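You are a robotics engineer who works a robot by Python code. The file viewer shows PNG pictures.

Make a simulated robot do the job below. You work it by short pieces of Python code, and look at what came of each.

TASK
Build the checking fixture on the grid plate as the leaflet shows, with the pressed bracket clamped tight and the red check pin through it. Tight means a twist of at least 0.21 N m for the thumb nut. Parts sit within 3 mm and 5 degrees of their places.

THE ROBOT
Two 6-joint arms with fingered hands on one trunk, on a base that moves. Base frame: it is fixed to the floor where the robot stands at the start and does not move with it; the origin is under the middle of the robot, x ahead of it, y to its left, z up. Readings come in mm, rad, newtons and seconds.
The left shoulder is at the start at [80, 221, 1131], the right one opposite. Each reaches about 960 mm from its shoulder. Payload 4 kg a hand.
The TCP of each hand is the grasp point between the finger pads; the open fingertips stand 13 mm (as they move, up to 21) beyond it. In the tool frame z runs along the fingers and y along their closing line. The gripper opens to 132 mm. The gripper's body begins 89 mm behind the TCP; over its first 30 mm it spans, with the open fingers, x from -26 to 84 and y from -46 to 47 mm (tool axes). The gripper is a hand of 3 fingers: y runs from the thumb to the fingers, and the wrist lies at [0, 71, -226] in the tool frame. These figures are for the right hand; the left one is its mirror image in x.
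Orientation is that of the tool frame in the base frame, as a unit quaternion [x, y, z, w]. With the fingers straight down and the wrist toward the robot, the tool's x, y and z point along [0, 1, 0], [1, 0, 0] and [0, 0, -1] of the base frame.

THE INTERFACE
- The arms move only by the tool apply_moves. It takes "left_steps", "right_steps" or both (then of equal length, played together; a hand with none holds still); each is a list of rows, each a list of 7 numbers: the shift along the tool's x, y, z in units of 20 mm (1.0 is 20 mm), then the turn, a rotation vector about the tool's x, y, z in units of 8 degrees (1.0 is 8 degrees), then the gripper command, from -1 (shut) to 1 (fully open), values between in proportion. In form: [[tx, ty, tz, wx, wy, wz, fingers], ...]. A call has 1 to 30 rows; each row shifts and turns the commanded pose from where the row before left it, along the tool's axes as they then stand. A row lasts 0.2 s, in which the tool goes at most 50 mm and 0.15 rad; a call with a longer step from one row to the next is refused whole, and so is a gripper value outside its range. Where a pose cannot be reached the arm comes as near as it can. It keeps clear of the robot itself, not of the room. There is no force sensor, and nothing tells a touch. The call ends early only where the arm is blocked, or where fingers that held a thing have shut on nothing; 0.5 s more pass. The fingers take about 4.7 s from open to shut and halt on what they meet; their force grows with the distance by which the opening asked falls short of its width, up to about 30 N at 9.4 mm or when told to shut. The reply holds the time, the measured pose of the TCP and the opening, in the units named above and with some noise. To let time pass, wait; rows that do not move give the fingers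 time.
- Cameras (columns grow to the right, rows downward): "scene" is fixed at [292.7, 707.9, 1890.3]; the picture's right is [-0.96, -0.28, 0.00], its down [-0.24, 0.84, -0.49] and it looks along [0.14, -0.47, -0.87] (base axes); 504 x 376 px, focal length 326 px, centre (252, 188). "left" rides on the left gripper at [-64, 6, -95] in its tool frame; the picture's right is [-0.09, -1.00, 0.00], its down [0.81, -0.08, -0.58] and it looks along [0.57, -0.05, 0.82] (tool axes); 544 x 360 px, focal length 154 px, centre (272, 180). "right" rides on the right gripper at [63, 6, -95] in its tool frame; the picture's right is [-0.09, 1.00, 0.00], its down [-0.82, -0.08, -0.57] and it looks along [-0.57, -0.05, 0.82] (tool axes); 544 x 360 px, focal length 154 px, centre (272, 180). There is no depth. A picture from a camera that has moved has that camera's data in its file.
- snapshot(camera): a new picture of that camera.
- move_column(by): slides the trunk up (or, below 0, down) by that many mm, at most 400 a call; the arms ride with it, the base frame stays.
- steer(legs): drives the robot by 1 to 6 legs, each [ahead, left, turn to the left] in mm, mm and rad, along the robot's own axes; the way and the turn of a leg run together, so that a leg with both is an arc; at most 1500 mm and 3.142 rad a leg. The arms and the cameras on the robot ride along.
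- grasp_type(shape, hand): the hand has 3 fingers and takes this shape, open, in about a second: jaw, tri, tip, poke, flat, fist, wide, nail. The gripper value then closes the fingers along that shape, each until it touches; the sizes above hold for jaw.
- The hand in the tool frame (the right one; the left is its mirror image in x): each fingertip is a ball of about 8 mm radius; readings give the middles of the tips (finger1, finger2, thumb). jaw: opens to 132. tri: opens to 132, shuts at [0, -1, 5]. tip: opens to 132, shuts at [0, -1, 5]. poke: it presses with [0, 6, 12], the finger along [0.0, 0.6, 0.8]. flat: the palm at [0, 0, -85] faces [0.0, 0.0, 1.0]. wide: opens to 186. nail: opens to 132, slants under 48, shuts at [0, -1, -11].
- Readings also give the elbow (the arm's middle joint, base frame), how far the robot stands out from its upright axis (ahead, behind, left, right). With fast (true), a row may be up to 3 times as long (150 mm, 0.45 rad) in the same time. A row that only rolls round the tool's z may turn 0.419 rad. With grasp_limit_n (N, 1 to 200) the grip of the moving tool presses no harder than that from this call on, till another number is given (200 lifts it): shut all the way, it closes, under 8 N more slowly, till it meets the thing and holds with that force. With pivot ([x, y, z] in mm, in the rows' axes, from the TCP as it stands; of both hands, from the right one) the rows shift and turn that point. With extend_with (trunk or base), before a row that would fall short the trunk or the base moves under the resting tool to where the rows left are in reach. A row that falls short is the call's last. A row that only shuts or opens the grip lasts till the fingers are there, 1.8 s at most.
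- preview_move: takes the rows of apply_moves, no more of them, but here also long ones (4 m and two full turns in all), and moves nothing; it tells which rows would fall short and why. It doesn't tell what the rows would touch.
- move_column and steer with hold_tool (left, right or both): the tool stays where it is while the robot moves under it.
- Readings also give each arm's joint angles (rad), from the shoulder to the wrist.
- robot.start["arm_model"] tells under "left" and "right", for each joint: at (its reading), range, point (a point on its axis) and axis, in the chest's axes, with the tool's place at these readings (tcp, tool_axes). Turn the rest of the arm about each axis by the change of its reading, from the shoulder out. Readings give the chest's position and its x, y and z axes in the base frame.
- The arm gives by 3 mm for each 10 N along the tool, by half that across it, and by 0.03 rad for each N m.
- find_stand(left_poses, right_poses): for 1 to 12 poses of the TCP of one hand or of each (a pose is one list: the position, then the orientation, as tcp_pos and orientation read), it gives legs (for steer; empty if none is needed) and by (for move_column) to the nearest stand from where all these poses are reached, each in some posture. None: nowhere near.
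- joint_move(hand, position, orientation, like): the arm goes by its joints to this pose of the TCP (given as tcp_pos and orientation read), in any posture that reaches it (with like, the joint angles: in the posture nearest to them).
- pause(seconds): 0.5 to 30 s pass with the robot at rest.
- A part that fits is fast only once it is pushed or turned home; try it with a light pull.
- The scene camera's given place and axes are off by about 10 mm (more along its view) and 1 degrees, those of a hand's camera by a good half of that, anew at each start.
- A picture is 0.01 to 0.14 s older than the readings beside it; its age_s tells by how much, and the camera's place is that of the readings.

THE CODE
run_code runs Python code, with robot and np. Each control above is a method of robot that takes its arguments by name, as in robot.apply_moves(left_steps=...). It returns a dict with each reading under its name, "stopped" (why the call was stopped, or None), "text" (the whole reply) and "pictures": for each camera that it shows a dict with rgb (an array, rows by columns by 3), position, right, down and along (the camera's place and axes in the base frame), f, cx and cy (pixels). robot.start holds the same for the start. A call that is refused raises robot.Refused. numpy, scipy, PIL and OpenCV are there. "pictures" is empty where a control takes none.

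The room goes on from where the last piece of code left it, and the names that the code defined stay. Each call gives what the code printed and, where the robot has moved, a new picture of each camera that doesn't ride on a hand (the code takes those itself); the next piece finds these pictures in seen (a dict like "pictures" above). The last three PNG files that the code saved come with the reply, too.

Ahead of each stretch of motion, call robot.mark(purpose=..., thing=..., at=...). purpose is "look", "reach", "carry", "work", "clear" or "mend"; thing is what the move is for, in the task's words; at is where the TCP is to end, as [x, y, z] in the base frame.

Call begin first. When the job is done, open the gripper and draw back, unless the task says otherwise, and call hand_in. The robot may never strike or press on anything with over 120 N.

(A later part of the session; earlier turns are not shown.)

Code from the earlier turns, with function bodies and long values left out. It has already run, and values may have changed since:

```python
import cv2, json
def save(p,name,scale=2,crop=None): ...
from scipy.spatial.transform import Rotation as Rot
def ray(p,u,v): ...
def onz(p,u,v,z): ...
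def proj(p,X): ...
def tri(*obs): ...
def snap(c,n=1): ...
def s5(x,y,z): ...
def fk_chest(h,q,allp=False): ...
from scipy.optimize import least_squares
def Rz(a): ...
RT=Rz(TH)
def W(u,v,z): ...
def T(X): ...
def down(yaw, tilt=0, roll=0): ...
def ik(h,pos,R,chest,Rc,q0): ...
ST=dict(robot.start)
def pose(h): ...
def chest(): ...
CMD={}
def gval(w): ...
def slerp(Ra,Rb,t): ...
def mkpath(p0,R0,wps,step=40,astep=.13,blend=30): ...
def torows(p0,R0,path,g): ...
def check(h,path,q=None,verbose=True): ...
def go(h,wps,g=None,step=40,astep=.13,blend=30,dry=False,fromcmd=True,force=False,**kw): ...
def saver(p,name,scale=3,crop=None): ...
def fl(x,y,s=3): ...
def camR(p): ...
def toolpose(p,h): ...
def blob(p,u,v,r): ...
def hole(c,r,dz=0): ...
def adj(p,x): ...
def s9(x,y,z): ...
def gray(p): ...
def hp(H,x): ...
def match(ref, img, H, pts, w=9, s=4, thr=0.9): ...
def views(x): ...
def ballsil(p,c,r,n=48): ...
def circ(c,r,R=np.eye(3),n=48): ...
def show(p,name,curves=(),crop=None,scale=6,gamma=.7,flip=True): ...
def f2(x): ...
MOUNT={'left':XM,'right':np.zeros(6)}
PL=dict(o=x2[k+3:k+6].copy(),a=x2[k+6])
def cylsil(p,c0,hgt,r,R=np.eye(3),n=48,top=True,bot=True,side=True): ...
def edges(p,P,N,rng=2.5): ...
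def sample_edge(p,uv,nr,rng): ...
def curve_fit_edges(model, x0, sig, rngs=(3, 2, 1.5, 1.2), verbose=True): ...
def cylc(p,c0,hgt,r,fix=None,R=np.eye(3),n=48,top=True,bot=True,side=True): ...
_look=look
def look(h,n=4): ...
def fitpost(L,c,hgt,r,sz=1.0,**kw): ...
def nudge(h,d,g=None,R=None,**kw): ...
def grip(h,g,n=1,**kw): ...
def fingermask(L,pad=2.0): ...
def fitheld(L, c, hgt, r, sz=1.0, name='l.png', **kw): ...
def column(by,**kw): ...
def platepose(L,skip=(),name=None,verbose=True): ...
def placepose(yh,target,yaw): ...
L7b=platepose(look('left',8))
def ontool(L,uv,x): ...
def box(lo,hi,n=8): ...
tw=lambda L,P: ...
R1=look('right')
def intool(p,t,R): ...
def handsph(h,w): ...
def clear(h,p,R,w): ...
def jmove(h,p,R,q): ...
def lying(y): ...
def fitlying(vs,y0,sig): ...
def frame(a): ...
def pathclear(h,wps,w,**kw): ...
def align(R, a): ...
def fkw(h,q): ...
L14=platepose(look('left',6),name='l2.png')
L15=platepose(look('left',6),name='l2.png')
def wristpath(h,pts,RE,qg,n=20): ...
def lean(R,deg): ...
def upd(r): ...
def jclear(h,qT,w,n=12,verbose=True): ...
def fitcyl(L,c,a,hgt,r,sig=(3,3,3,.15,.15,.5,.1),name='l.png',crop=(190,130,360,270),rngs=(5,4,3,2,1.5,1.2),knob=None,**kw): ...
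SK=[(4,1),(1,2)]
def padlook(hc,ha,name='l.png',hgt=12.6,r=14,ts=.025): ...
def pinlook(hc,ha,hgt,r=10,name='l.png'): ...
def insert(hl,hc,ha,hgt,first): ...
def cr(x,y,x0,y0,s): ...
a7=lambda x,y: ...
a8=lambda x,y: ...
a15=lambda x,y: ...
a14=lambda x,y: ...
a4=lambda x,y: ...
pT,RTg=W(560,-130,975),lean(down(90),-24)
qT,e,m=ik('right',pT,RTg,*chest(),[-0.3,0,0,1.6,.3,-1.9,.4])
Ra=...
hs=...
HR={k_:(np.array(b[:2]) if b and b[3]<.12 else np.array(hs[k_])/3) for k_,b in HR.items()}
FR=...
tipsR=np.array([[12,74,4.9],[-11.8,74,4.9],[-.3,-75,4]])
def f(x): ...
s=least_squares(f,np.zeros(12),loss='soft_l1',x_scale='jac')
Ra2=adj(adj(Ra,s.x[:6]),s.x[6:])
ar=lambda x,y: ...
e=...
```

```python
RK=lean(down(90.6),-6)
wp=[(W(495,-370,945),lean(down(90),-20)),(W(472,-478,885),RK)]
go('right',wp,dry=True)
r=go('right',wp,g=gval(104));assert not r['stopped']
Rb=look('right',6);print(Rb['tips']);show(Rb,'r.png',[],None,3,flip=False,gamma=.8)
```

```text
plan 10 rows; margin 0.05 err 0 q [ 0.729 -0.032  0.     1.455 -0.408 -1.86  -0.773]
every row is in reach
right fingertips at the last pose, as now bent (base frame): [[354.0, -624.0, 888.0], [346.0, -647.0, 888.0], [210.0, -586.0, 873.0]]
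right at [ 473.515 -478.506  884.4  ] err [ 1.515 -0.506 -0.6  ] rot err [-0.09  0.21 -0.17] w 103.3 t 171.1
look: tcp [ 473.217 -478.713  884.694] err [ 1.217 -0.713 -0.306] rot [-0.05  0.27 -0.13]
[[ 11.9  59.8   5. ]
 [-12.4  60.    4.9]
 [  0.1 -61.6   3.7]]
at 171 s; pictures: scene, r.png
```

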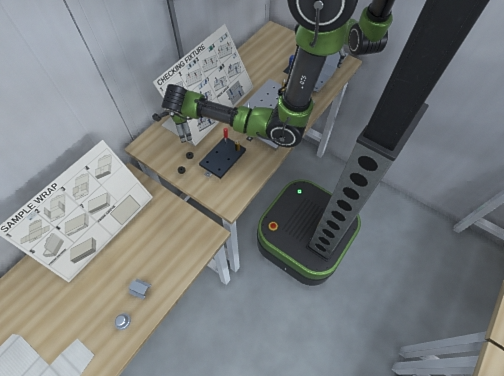

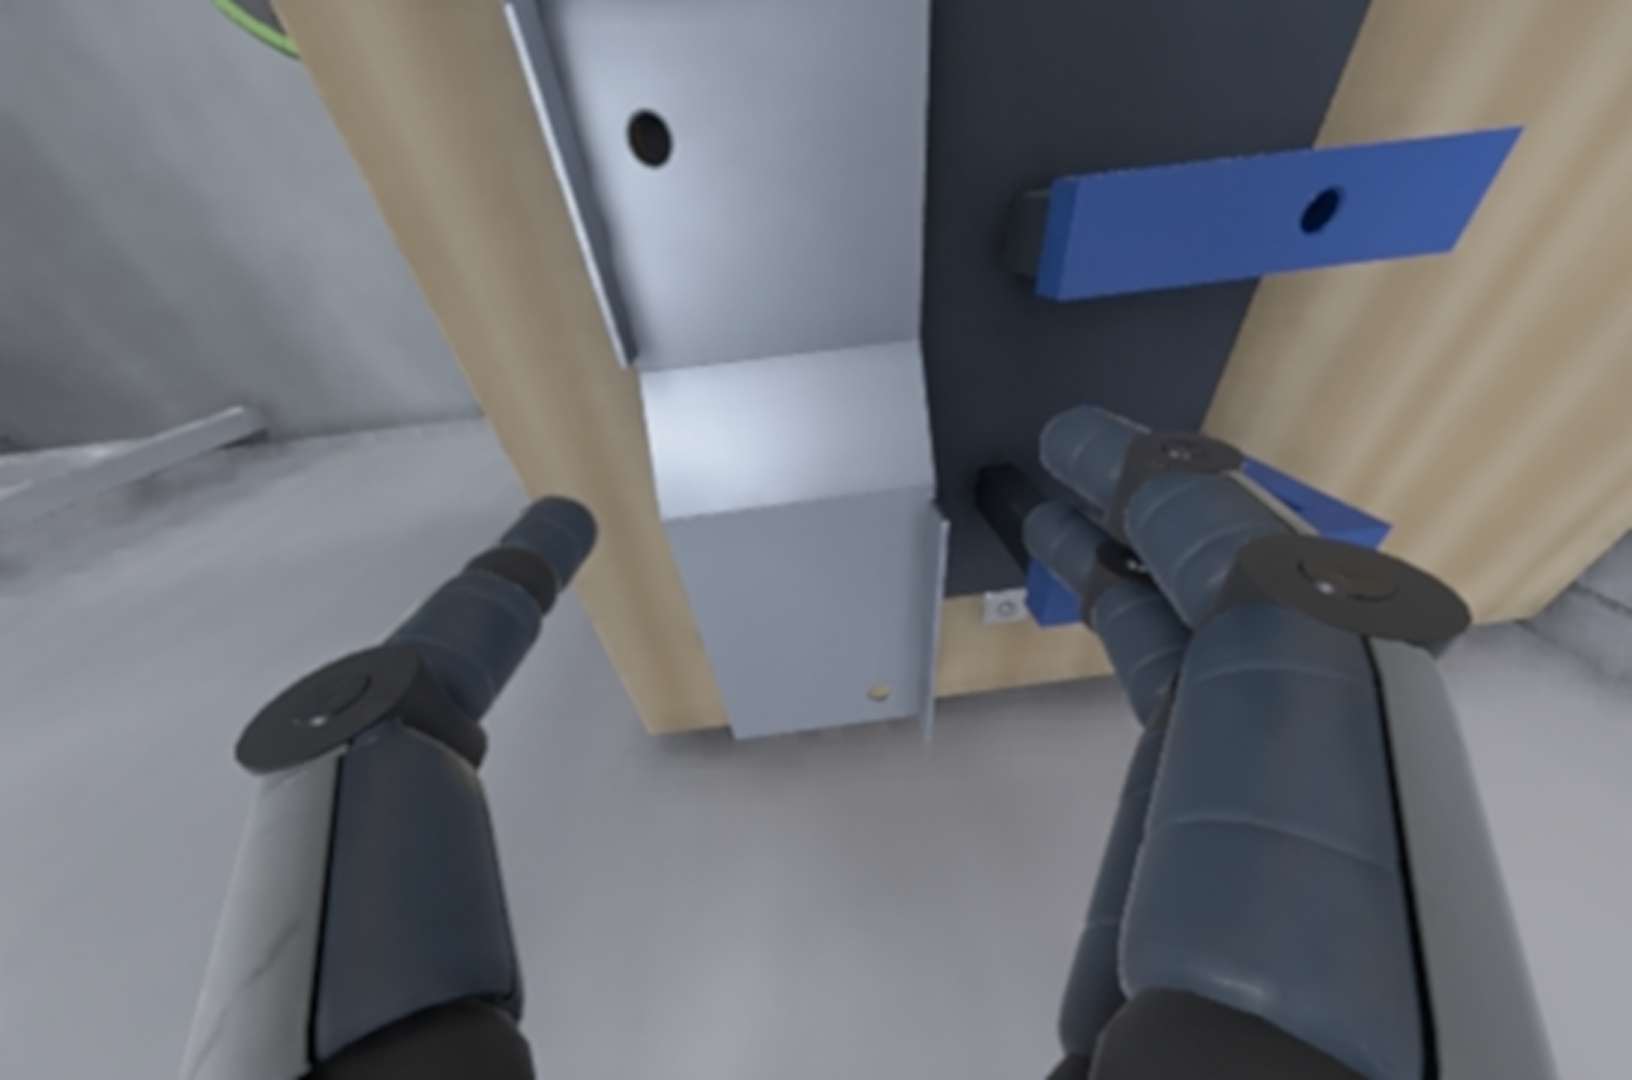

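```python
def handmask(L,pad=1.5):
    h=L['h'];w=(L['tips'][:2,1].mean()-L['tips'][2,1])-17
    S=handsph(h,w)[:36].reshape(3,12,4);m=np.zeros((360,544),np.uint8)
    for ch in S:
        for a,b in zip(ch,ch[1:]):
            for t in(0,.5):
                s_=a*(1-t)+b*t;c=L['tcp']+L['R']@s_[:3]
                P=ballsil(L,c,s_[3]+pad)[0]
                if ((P-L['position'])@L['along']).min()>2: cv2.fillConvexPoly(m,np.clip(proj(L,P),-3000,3000).astype(np.int32),1)
    L['mask']=m>0;return L
def seg(a,b,d=5):
    a,b=np.array(a,float),np.array(b,float);n=max(2,int(np.linalg.norm(b-a)/d));t=((np.arange(n)+.5)/n)[:,None]
    return a+(b-a)*t,np.tile((b-a)/np.linalg.norm(b-a),(n,1))
def segn(a,b,n):
    a,b=np.array(a,float),np.array(b,float);t=((np.arange(n)+.5)/n)[:,None]
    return a+(b-a)*t,np.tile((b-a)/np.linalg.norm(b-a),(n,1))
def ring(c,r,n=16):
    P,N=circ(np.array(c,float),r,n=n);return P,np.cross([0,0,1],N)
def brmodel(d):
    w,l,rl,fh,hr,st=d
    E=[segn((w,l,0),(w,rl,0),20),segn((w,rl,0),(w,-rl,st),8),segn((-w,rl,0),(-w,-rl,st),8),segn((-w,-rl,st),(-w,-l,st),20),segn((-w,l,0),(w,l,0),12),segn((-w,-l,st),(w,-l,st),12),segn((-w,rl,0),(w,rl,0),10),segn((-w,-rl,st),(w,-rl,st),10),segn((-w,l,fh),(-w,rl,fh),16),segn((w,-rl,st+fh),(w,-l,st+fh),16),ring((-25,125,0),hr),ring((-25,75,0),hr),ring((25,-125,st),hr)]
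    return np.vstack([e[0] for e in E]),np.vstack([e[1] for e in E])
def ppose(y): return W(*y[:3]),RT@Rot.from_rotvec(y[3:6]).as_matrix()
def mod(fn,vs,y,d):
    P,Tg=fn(d);o,R=ppose(y);return [(p,o+P@R.T,Tg@R.T) for p in vs]
Ra2['h']='right'
vs=[handmask(p) for p in[Rb,Ra2,L15,L7b]]
yb=curve_fit_edges(lambda y,yf:mod(brmodel,vs,y,y[6:]),[472.7,-478,818,0,0,.011,44,146,20,14,5.5,24],[3,3,3,.02,.02,.02,2,3,3,3,1,1]);print(yb)
def clmodel(d): # origin: hole on the top face; +x toward the heel
    ln,lh,w,hr,th=d
    E=[segn((-ln,w,0),(lh,w,0),18),segn((-ln,-w,0),(lh,-w,0),18),segn((-ln,-w,0),(-ln,w,0),6),segn((lh,-w,0),(lh,w,0),6),ring((0,0,0),hr,20)]
    return np.vstack([e[0] for e in E]),np.vstack([e[1] for e in E])
vs2=[Rb,Ra2,L15,handmask(L14)]
yc1=curve_fit_edges(lambda y,yf:mod(clmodel,vs2,y,y[6:]),[602,-431.5,852,0,0,.011,60,38,12,4.5,12],[3,3,3,.02,.02,.03,3,3,1,1,1]);print(yc1)
print(T(onz(Rb,1391/3,527/3,876)),T(onz(Rb,1040/3,627/3,876)))
show(Rb,'r.png',[mod(brmodel,[Rb],yb,yb[6:])[0][1],mod(clmodel,[Rb],yc1,yc1[6:])[0][1]],(140,0,544,270),4,flip=False,gamma=.8)
```

```text
n 403 med px 0.18 [ 472.883 -477.942  817.41    -0.002    0.003    0.012   45.598  146.433   20.084    9.756    4.789   23.849]
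  n 241 med px 0.19 [ 601.358 -430.754  852.538   -0.002   -0.002    0.017   60.555   38.179   12.166    4.399   12.   ]
[ 640.334 -509.04   876.   ] [ 542.21  -533.025  876.   ]
at 171 s; pictures: r.png
```

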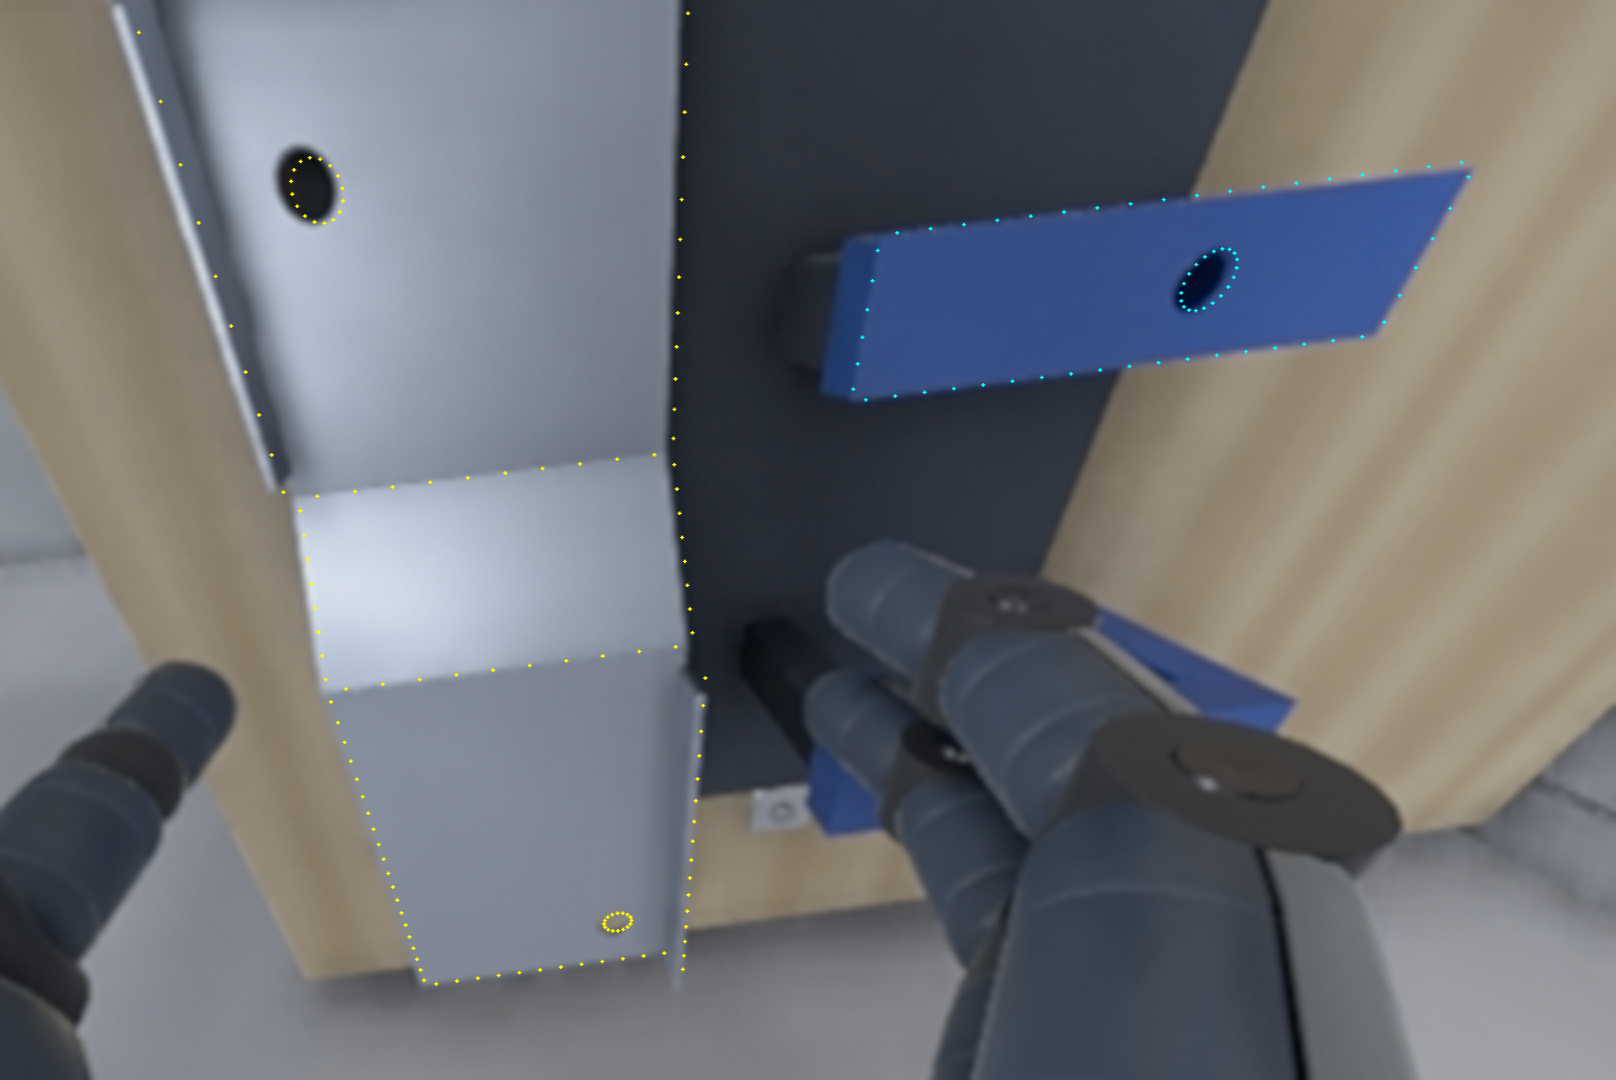

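```python
BD=np.array([45,146,20,14,5.6,24])
RK=lean(down(90.7),-5)
go('right',[(W(471.8,-477.5,850),RK),(W(471.8,-477.5,820.5),RK)],step=14,g=gval(100),blend=5)
Rc_=handmask(look('right',6));print(Rc_['tips'])
def fitbr(L,y0,sig=(3,3,3,.03,.03,.03),name='r.png',rngs=(5,4,3,2,1.5,1.2),extra=()):
    y=curve_fit_edges(lambda y,yf:mod(brmodel,[L],y,BD),y0,sig,rngs=rngs);o,R=ppose(y)
    print('bracket',y[:3],np.degrees(y[3:]),'in tool',L['R'].T@(o-L['tcp']))
    if name: show(L,name,[mod(brmodel,[L],y,BD)[0][1],*extra],(90,0,450,320),4,flip=False,gamma=.8)
    return y
yb=fitbr(Rc_,yb[:6],(3,3,3,.005,.005,.01))
print(T(Rc_['tcp']+Rc_['tips']@Rc_['R'].T))
```

```text
right at [ 472.37  -478.284  819.3  ] err [ 0.57  -0.784 -1.2  ] rot err [ 0.11 -0.09 -0.1 ] w 99.5 t 172.7
look: tcp [ 472.767 -477.307  818.246] err [ 0.967  0.193 -2.254] rot [ 0.15 -0.04 -0.21]
[[ 11.7  57.7   4.5]
 [-11.4  57.8   5.8]
 [  0.1 -58.8   4.2]]
  n 121 med px 0.25 bracket [ 472.33  -477.03   817.539] [0.203 0.217 0.627] in tool [ 0.279 -0.496  0.666]
[[ 530.538 -465.117  818.852]
 [ 530.948 -488.212  817.532]
 [ 414.565 -477.688  808.894]]
at 173 s; pictures: scene, r.png
```

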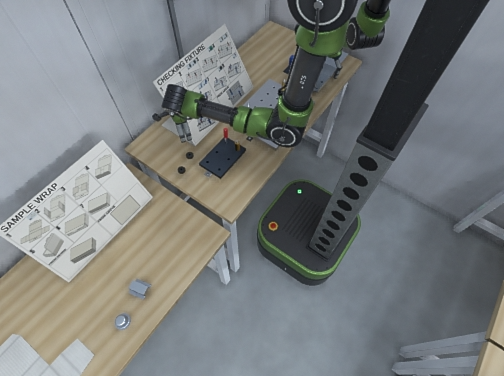

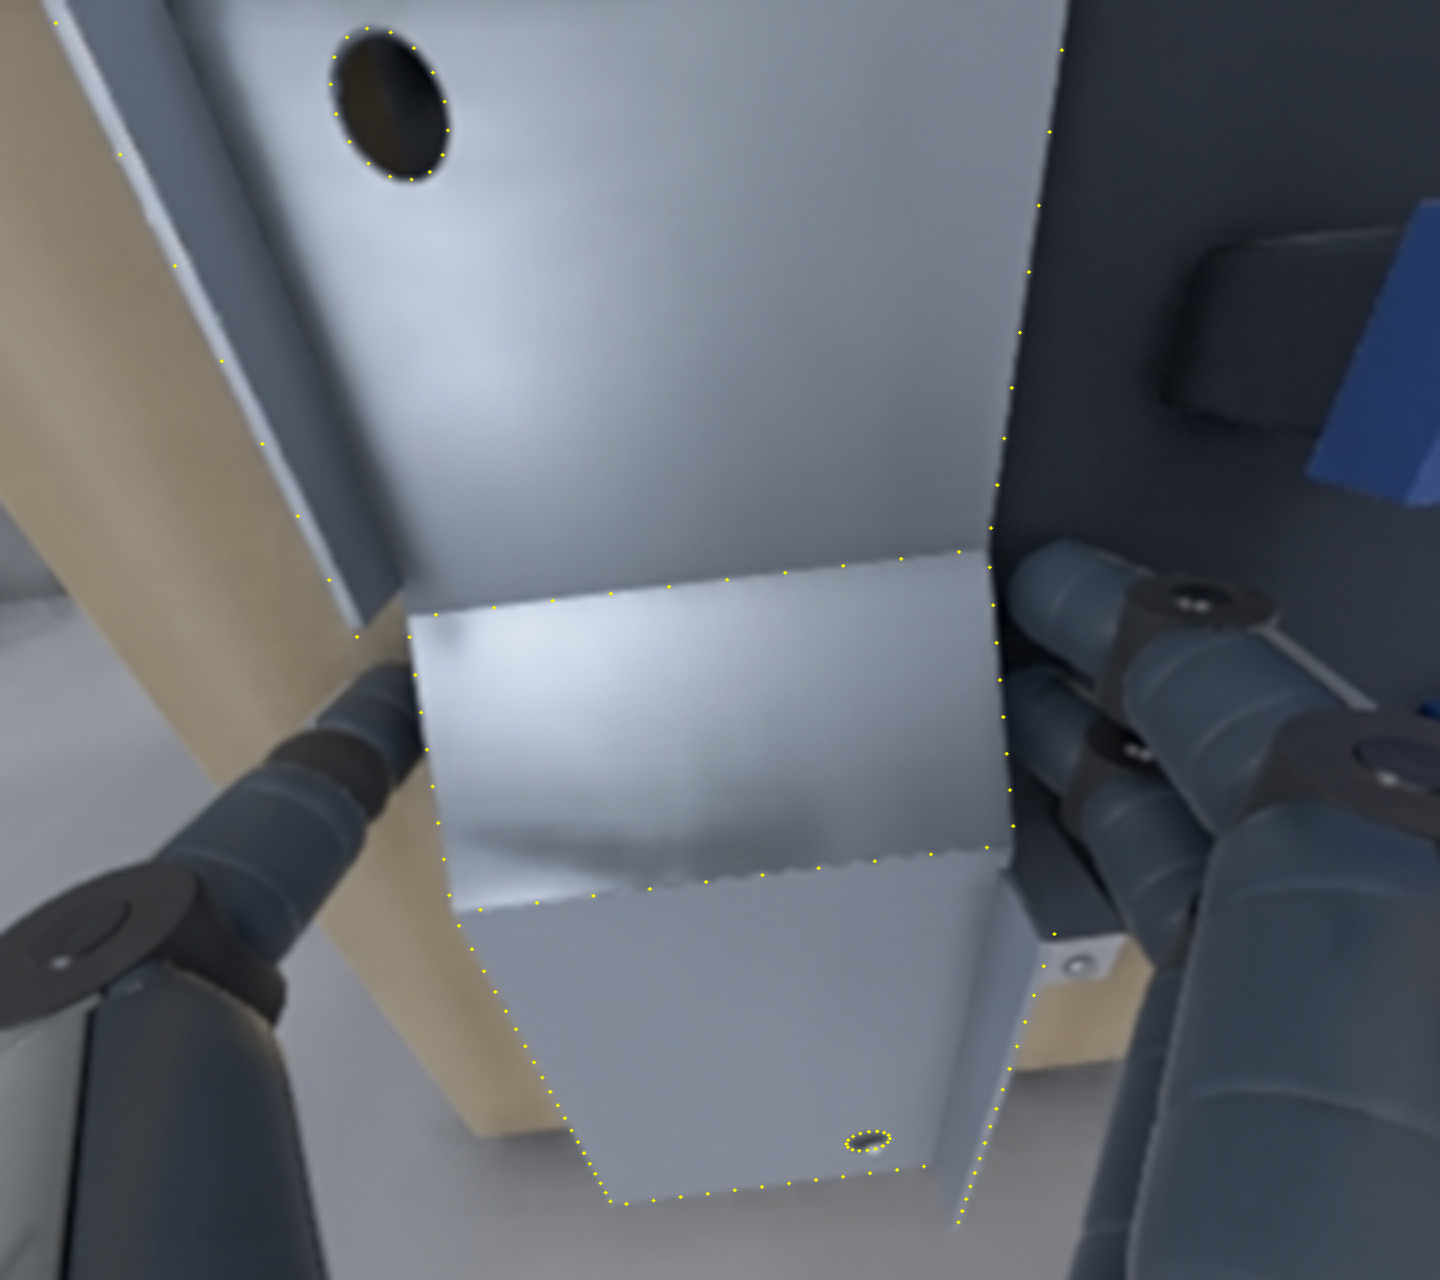

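```python
grip('right',-1,grasp_limit_n=22)
L=handmask(look('right',4));yb=fitbr(L,yb,name=None)
robot.mark(purpose='carry',thing='pressed bracket',at=hole(2.5,1.5,35).tolist())
nudge('right',[0,0,18],step=6)
L=handmask(look('right',6));print(L['tips']);yb=fitbr(L,yb+[0,0,17,0,0,0])
```

```text
w 69.4 [[11.7, 49.1, 4.5], [-12.1, 41.3, 4.0], [0.0, -42.8, 3.4]] t 174.7
look: tcp [ 472.672 -477.323  818.181] err [ 0.872  0.177 -2.319] rot [ 0.02 -0.02 -0.2 ]
  n 103 med px 0.22 bracket [ 474.879 -474.959  819.902] [1.363 0.404 1.216] in tool [ 2.344  2.369 -1.521]
right at [ 471.729 -476.815  837.6  ] err [-0.071  0.685 -0.9  ] rot err [ 0.02 -0.03 -0.1 ] w 67.6 t 175.8
look: tcp [ 470.614 -477.615  838.113] err [-1.186 -0.115 -0.387] rot [-0.   -0.07 -0.2 ]
[[ 11.8  47.    5.2]
 [-12.1  41.3   4. ]
 [  0.  -42.8   3.4]]
  n 36 med px 0.25 bracket [ 476.913 -476.09   838.141] [1.77  0.653 0.048] in tool [1.471 6.289 0.528]
at 176 s; pictures: scene, r.png
```

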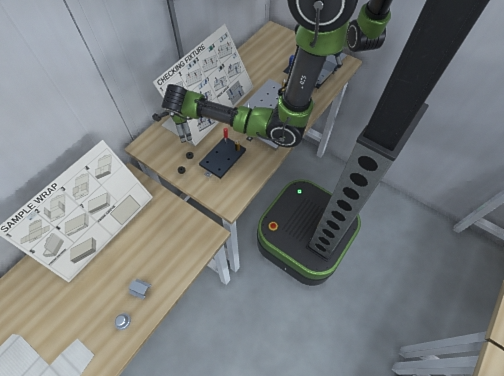

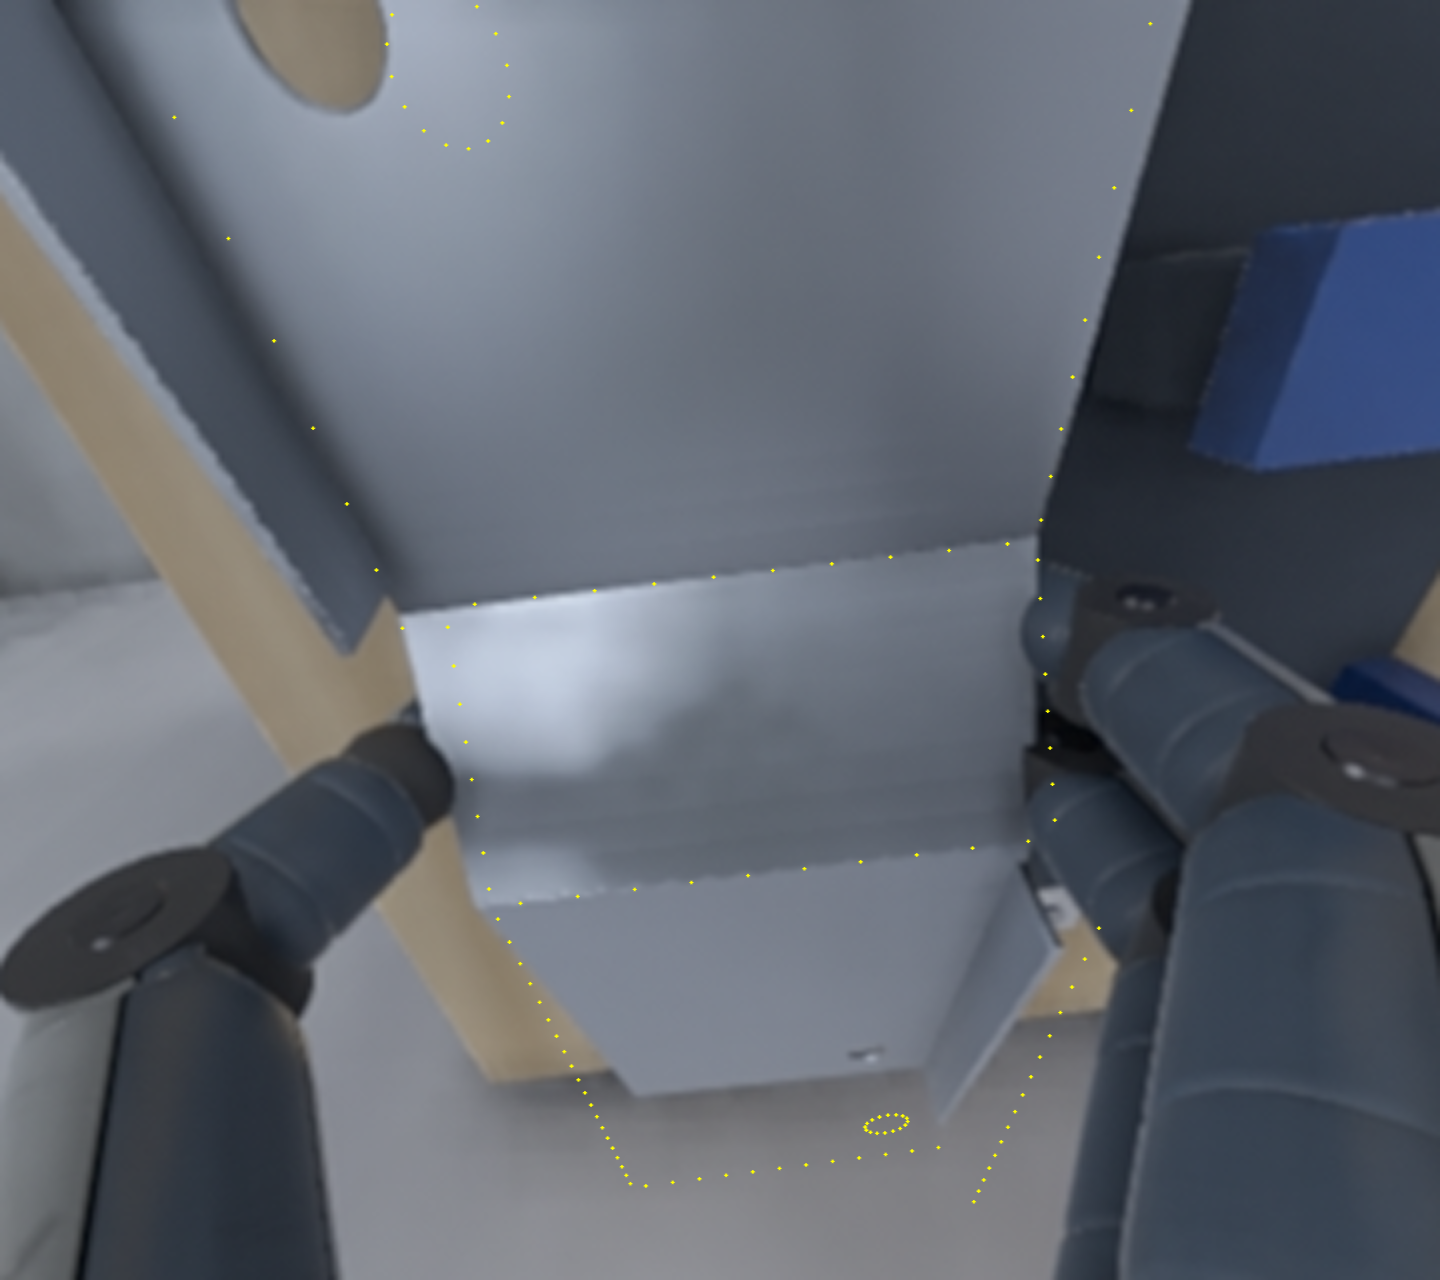

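```python
def pnp(L,pts,y0,off=(90,0),s=4):
    P=np.array([a for a,b in pts],float);U=np.array([b for a,b in pts])/s+off
    def f(y): o,R=ppose(y);return (proj(L,o+P@R.T)-U).ravel()
    r=least_squares(f,y0);print('pnp res',r.fun.std());return r.x
y0=pnp(L,[((-45,20,0),(400,613)),((45,20,0),(1037,535)),((-45,-20,24),(478,908)),((-45,-146,24),(636,1096)),((25,-125,24),(866,1054)),((45,-146,38),(943,1122))],yb)
yb=fitbr(L,y0,rngs=(3,2,1.5,1.2))
o,R=ppose(yb)
print(T(o+np.array([[0,146,0],[0,75,0],[0,-75,24],[0,-146,24]])@R.T))
print((o+np.array([[-45,0,11],[45,12,4],[45,-12,18]])@R.T-L['tcp'])@L['R'])
```

```text
pnp res 0.40264963681500715
  n 98 med px 0.21 bracket [ 472.763 -473.335  840.777] [11.508 -1.468  1.491] in tool [ 4.258  2.413 -2.465]
[[ 468.614 -330.319  869.85 ]
 [ 470.632 -399.868  855.712]
 [ 474.346 -551.597  849.352]
 [ 476.363 -621.146  835.215]]
[[  1.398 -41.818 -15.935]
 [ 15.862  47.55   -6.076]
 [-10.456  48.468 -14.935]]
at 176 s; pictures: r.png
```

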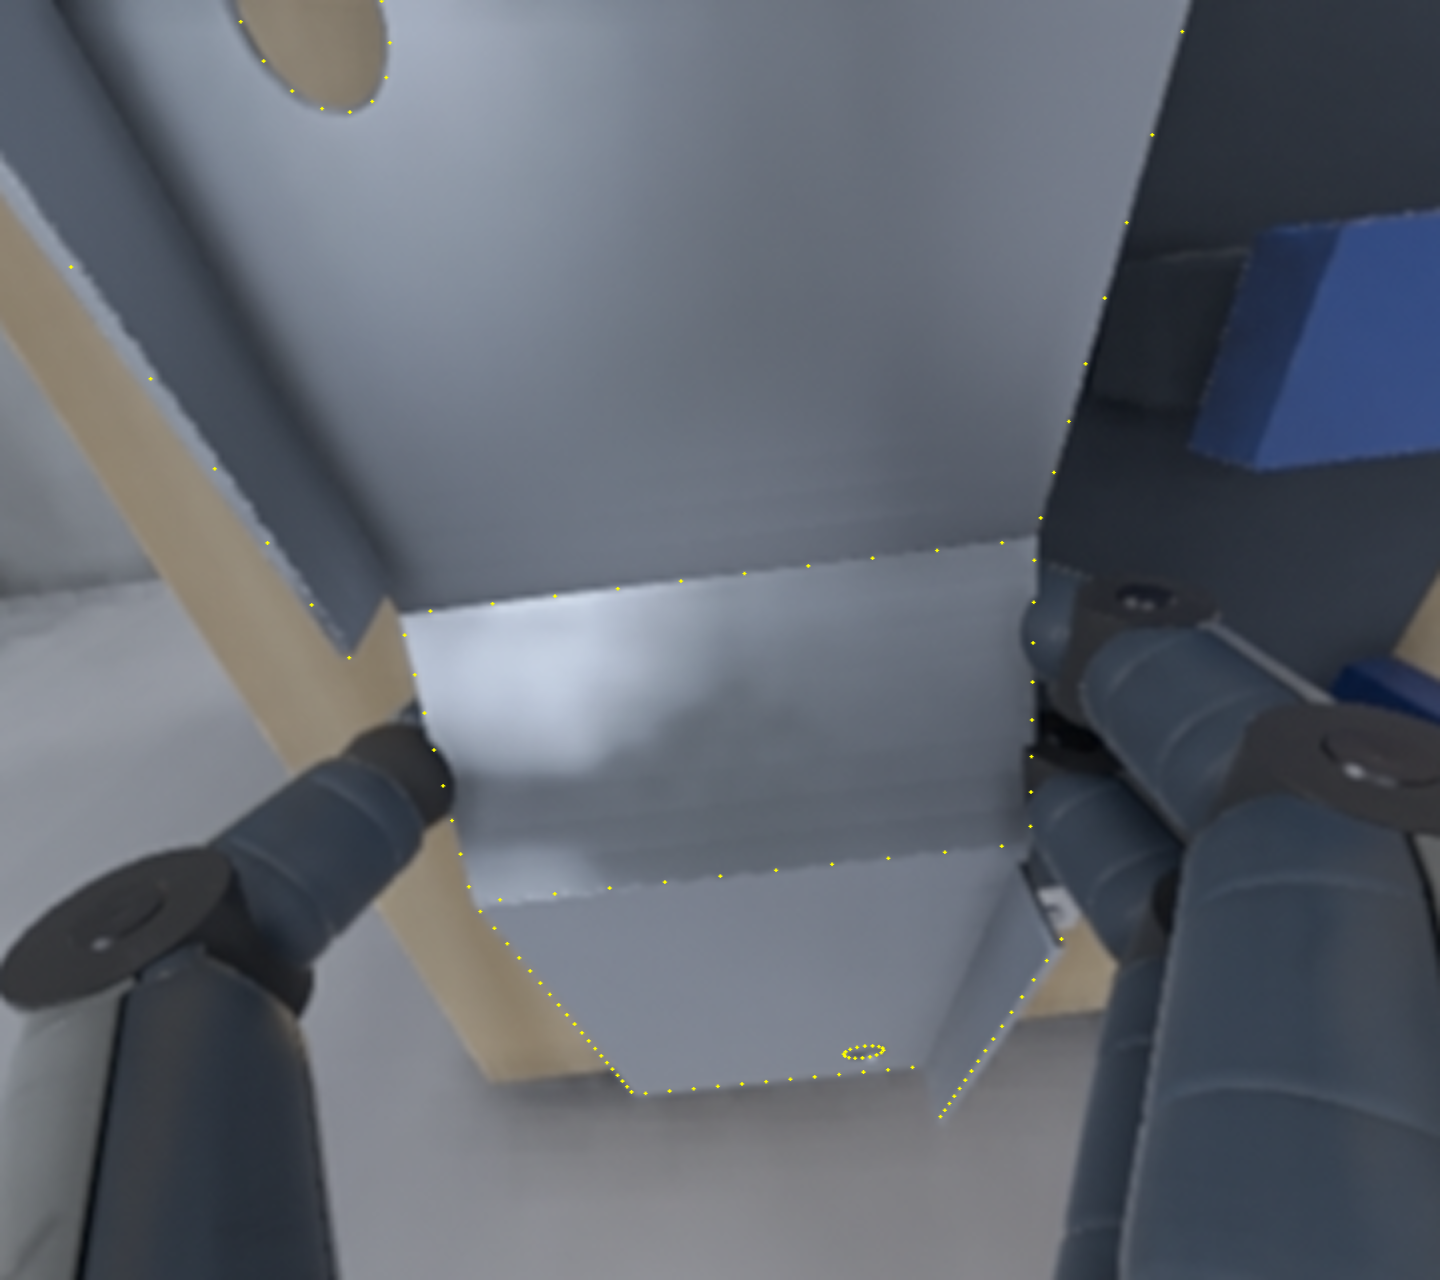

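```python
def inhand(L,y): o,R=ppose(y);return L['R'].T@(o-L['tcp']),L['R'].T@R
def toolfor(ih,o,R): Rt=R@ih[1].T;return o-Rt@ih[0],Rt
def predict(L,ih): return np.r_[T(L['tcp']+L['R']@ih[0]),Rot.from_matrix(RT.T@L['R']@ih[1]).as_rotvec()]
RPL=RT@Rz(PL['a'])
ih=inhand(L,yb)
go('right',[toolfor(ih,W(471,-477,842),RPL)],astep=.05)
L=handmask(look('right',6));print(L['tips']);yb=fitbr(L,predict(L,ih))
```

```text
right at [ 468.749 -481.198  841.1  ] err [0.023 0.487 0.806] rot err [ 0.    0.06 -0.01] w 65.6 t 177.3
look: tcp [ 470.574 -481.148  840.806] err [1.849 0.537 0.511] rot [-0.1  -0.02 -0.11]
[[ 11.8  43.1   5.2]
 [-11.9  41.4   3.4]
 [  0.1 -40.5   2.5]]
  n 41 med px 0.25 bracket [ 470.156 -478.807  840.238] [ 3.965  1.183 -3.672] in tool [ 2.405 -0.438  0.055]
at 177 s; pictures: scene, r.png
```

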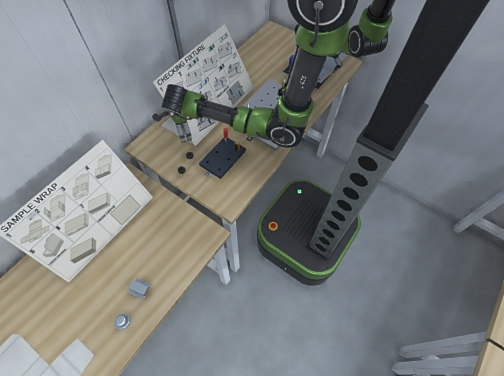

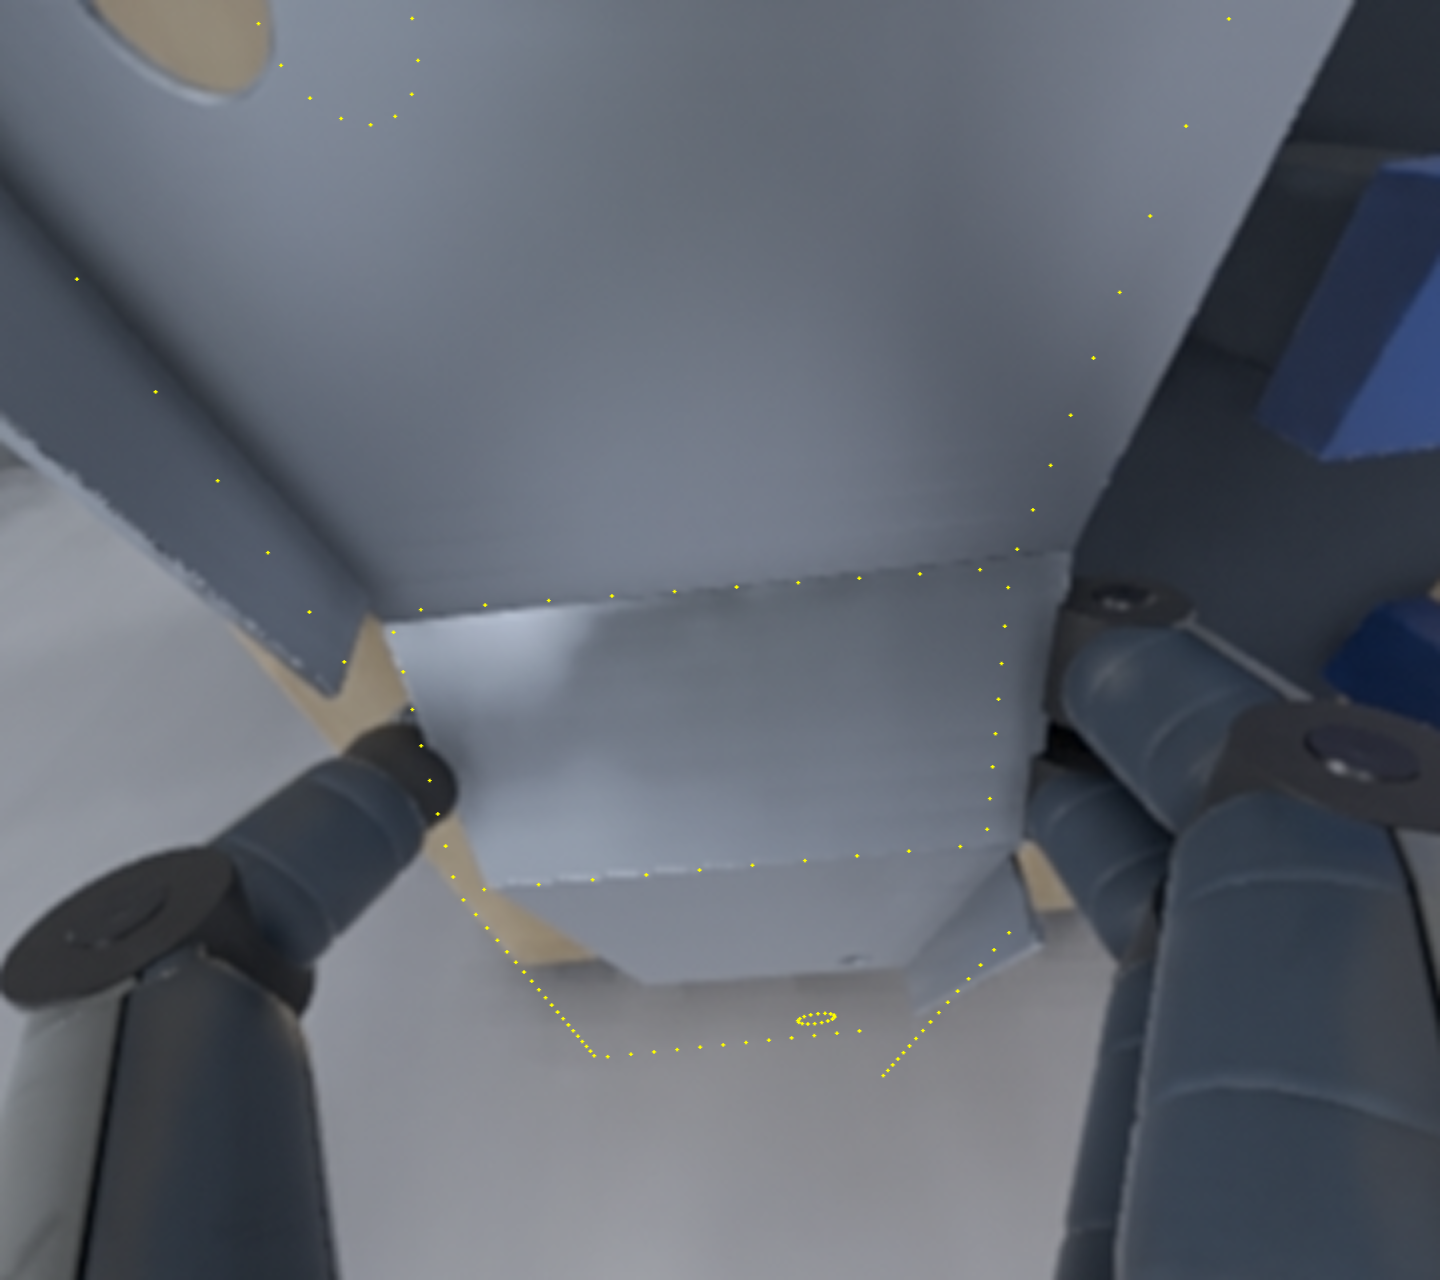

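```python
y0=pnp(L,[((-45,20,0),(383,624)),((45,20,0),(1072,551)),((-45,-20,24),(489,885)),((45,-20,24),(1024,843)),((-45,-146,24),(643,984)),((25,-125,24),(856,959)),((45,-146,38),(918,1014))],yb)
yb=fitbr(L,y0,rngs=(3,2,1.5,1.2),name=None)
ih=inhand(L,yb);print(ih[0]+np.array([[-45,0,11],[45,12,4],[45,-12,18]])@ih[1].T)
Rn=Rot.from_rotvec(W(-1,0,0)*np.radians(18)).as_matrix()@CMD['right'][1]
piv=CMD['right'][0]+CMD['right'][1]@[0,0,-15]
go('right',[(piv-Rn@[0,0,-15],Rn)],astep=.05)
L=handmask(look('right',6));print(L['tips'])
show(L,'r.png',[],(90,0,450,320),4,flip=False,gamma=.8)
```

```text
pnp res 0.40173290284754576
  n 98 med px 0.2 bracket [ 473.73  -473.09   844.984] [13.007 -1.609  1.29 ] in tool [ 7.067  3.461 -5.517]
[[  1.612 -41.137 -16.798]
 [ 17.153  48.507 -12.874]
 [-10.496  49.111 -15.545]]
right at [ 467.802 -488.247  842.7  ] err [-0.923 -2.177  0.758] rot err [-0.06 -0.01 -0.05] w 65.4 t 179.1
look: tcp [ 469.192 -486.715  841.808] err [ 0.466 -0.645 -0.134] rot [-0.11 -0.   -0.17]
[[ 11.8  43.1   5.2]
 [-11.9  41.4   3.4]
 [  0.1 -40.5   2.5]]
at 179 s; pictures: scene, r.png
```

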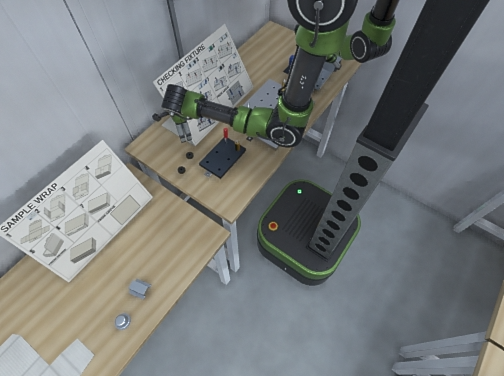

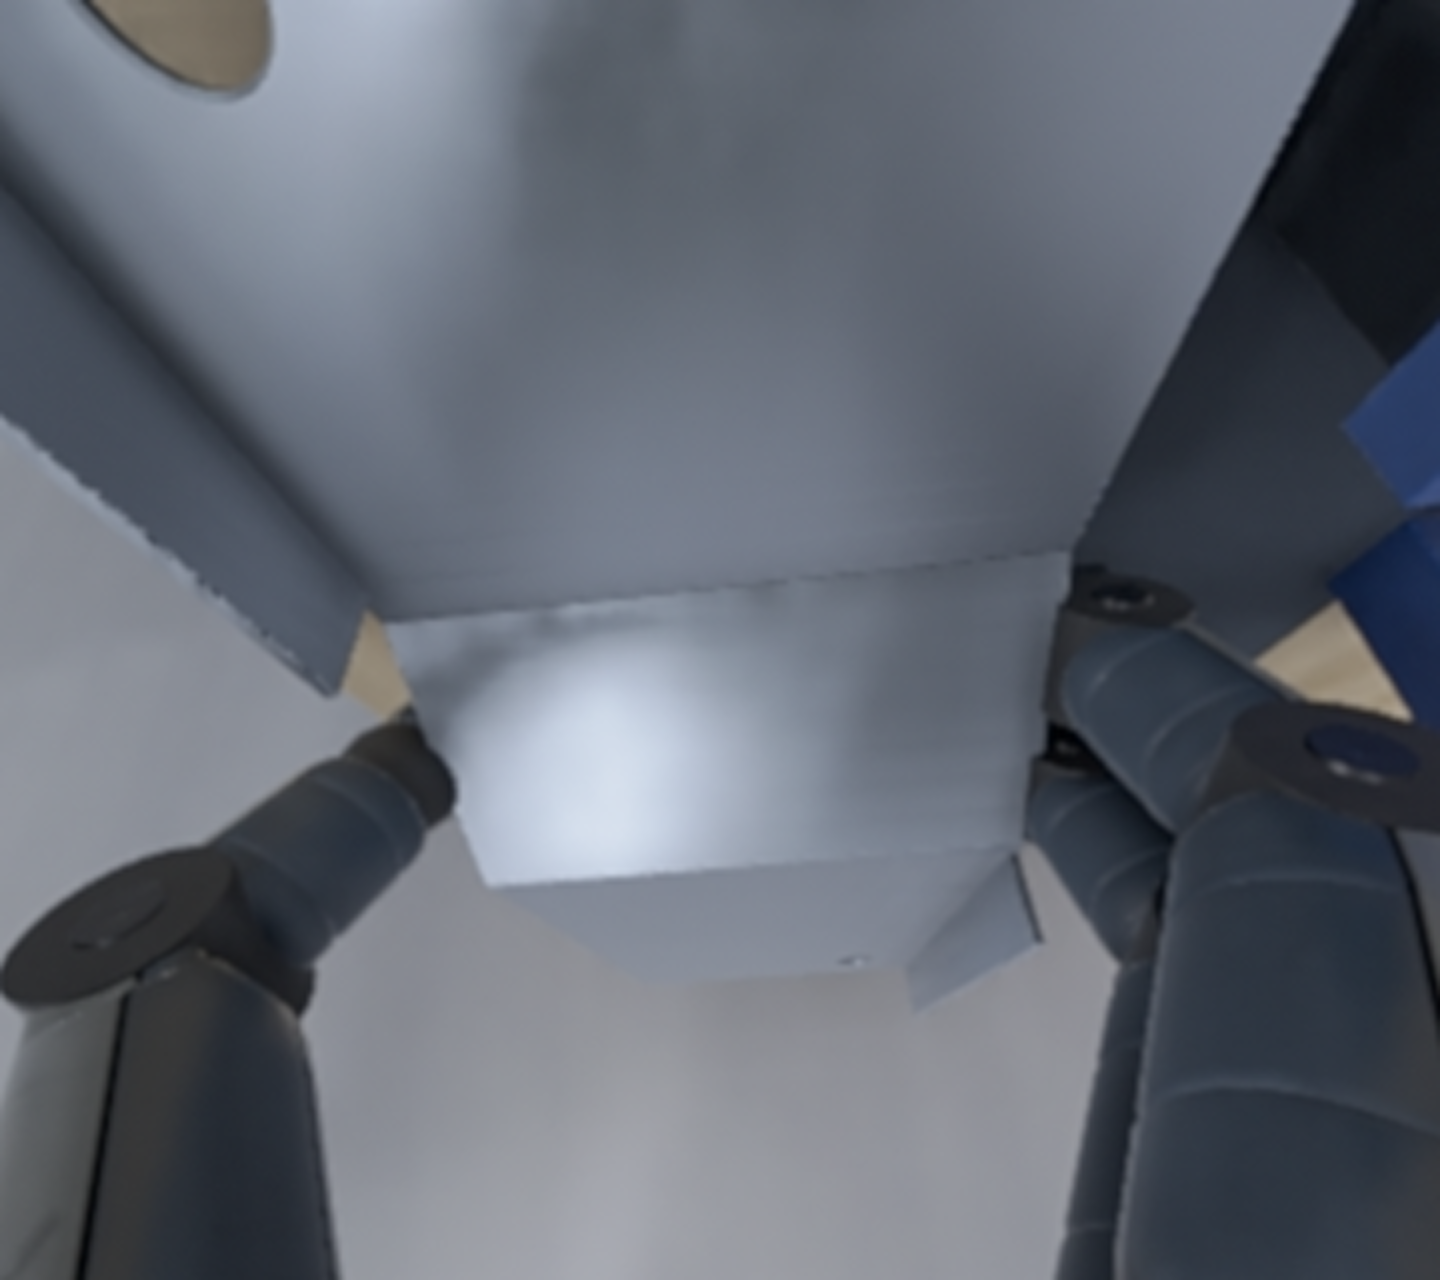

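```python
yb=fitbr(L,predict(L,ih),rngs=(3,2,1.5,1.2),name=None);ih=inhand(L,yb)
BC=hole(2.5,1.5,34.8)
def rotu(R,deg): return Rot.from_rotvec(W(1,0,0)*np.radians(deg)).as_matrix()@R
for o_,ln in[(W(474,-475,890),-6),(W(480,-470,920),-10),(W(535,-410,925),-12),(W(537,-260,925),-14),(W(533,-140,920),-8),(BC+[0,0,45],-3),(BC+[0,0,22],0),(BC,0)]:
    p,R=toolfor(ih,o_,lean(RPL,ln));print(T(o_),ik('right',p,R,*chest(),ST['right_joint angles']),clear('right',p,R,70))
Ll=platepose(look('left',4),skip=SK,name='l.png')
```

```text
n 94 med px 0.2 bracket [ 472.518 -477.712  843.299] [-5.078 -1.403  1.577] in tool [ 7.107  3.62  -5.544]
[ 474. -475.  890.] (array([ 0.516, -0.171,  0.   ,  1.545, -0.589, -1.723, -0.325]), 0.0, 0.28) {}
[ 480. -470.  920.] (array([ 0.516, -0.22 ,  0.   ,  1.685, -0.558, -1.746, -0.347]), 0.0, 0.26) {}
[ 535. -410.  925.] (array([ 0.271, -0.169,  0.   ,  1.656, -0.47 , -1.857, -0.124]), 0.0, 0.15) {}
[ 537. -260.  925.] (array([-0.221, -0.195,  0.   ,  1.681, -0.247, -1.998,  0.38 ]), 0.0, 0.01) {}
[ 533. -140.  920.] (array([-0.538, -0.028,  0.   ,  1.494, -0.019, -2.118,  0.717]), 0.0, -0.11) {}
[ 528.778 -111.777  899.382] (array([-0.582,  0.064,  0.   ,  1.317,  0.055, -2.106,  0.76 ]), 0.0, -0.1) {}
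[ 528.778 -111.777  876.382] (array([-0.567,  0.118,  0.   ,  1.172,  0.066, -2.06 ,  0.733]), 0.0, -0.05) {}
[ 528.778 -111.777  854.382] (array([-0.567,  0.148,  0.   ,  1.062,  0.063, -1.981,  0.727]), 0.0, 0.03) {'plate': (16.1, 12)}
look: tcp [671.348 277.212 951.493] err [ 2.348 -0.788  1.493] rot [-0.11 -0.05 -0.02]
holes [(0, 2), (0, 3), (2, 1), (2, 3), (3, 0)] res 0.09 vis-read [-0.906  0.854 -0.229] [ 0.025 -0.092  0.048] tcp [670.442 278.065 951.265]
at 179 s; pictures: l.png
```

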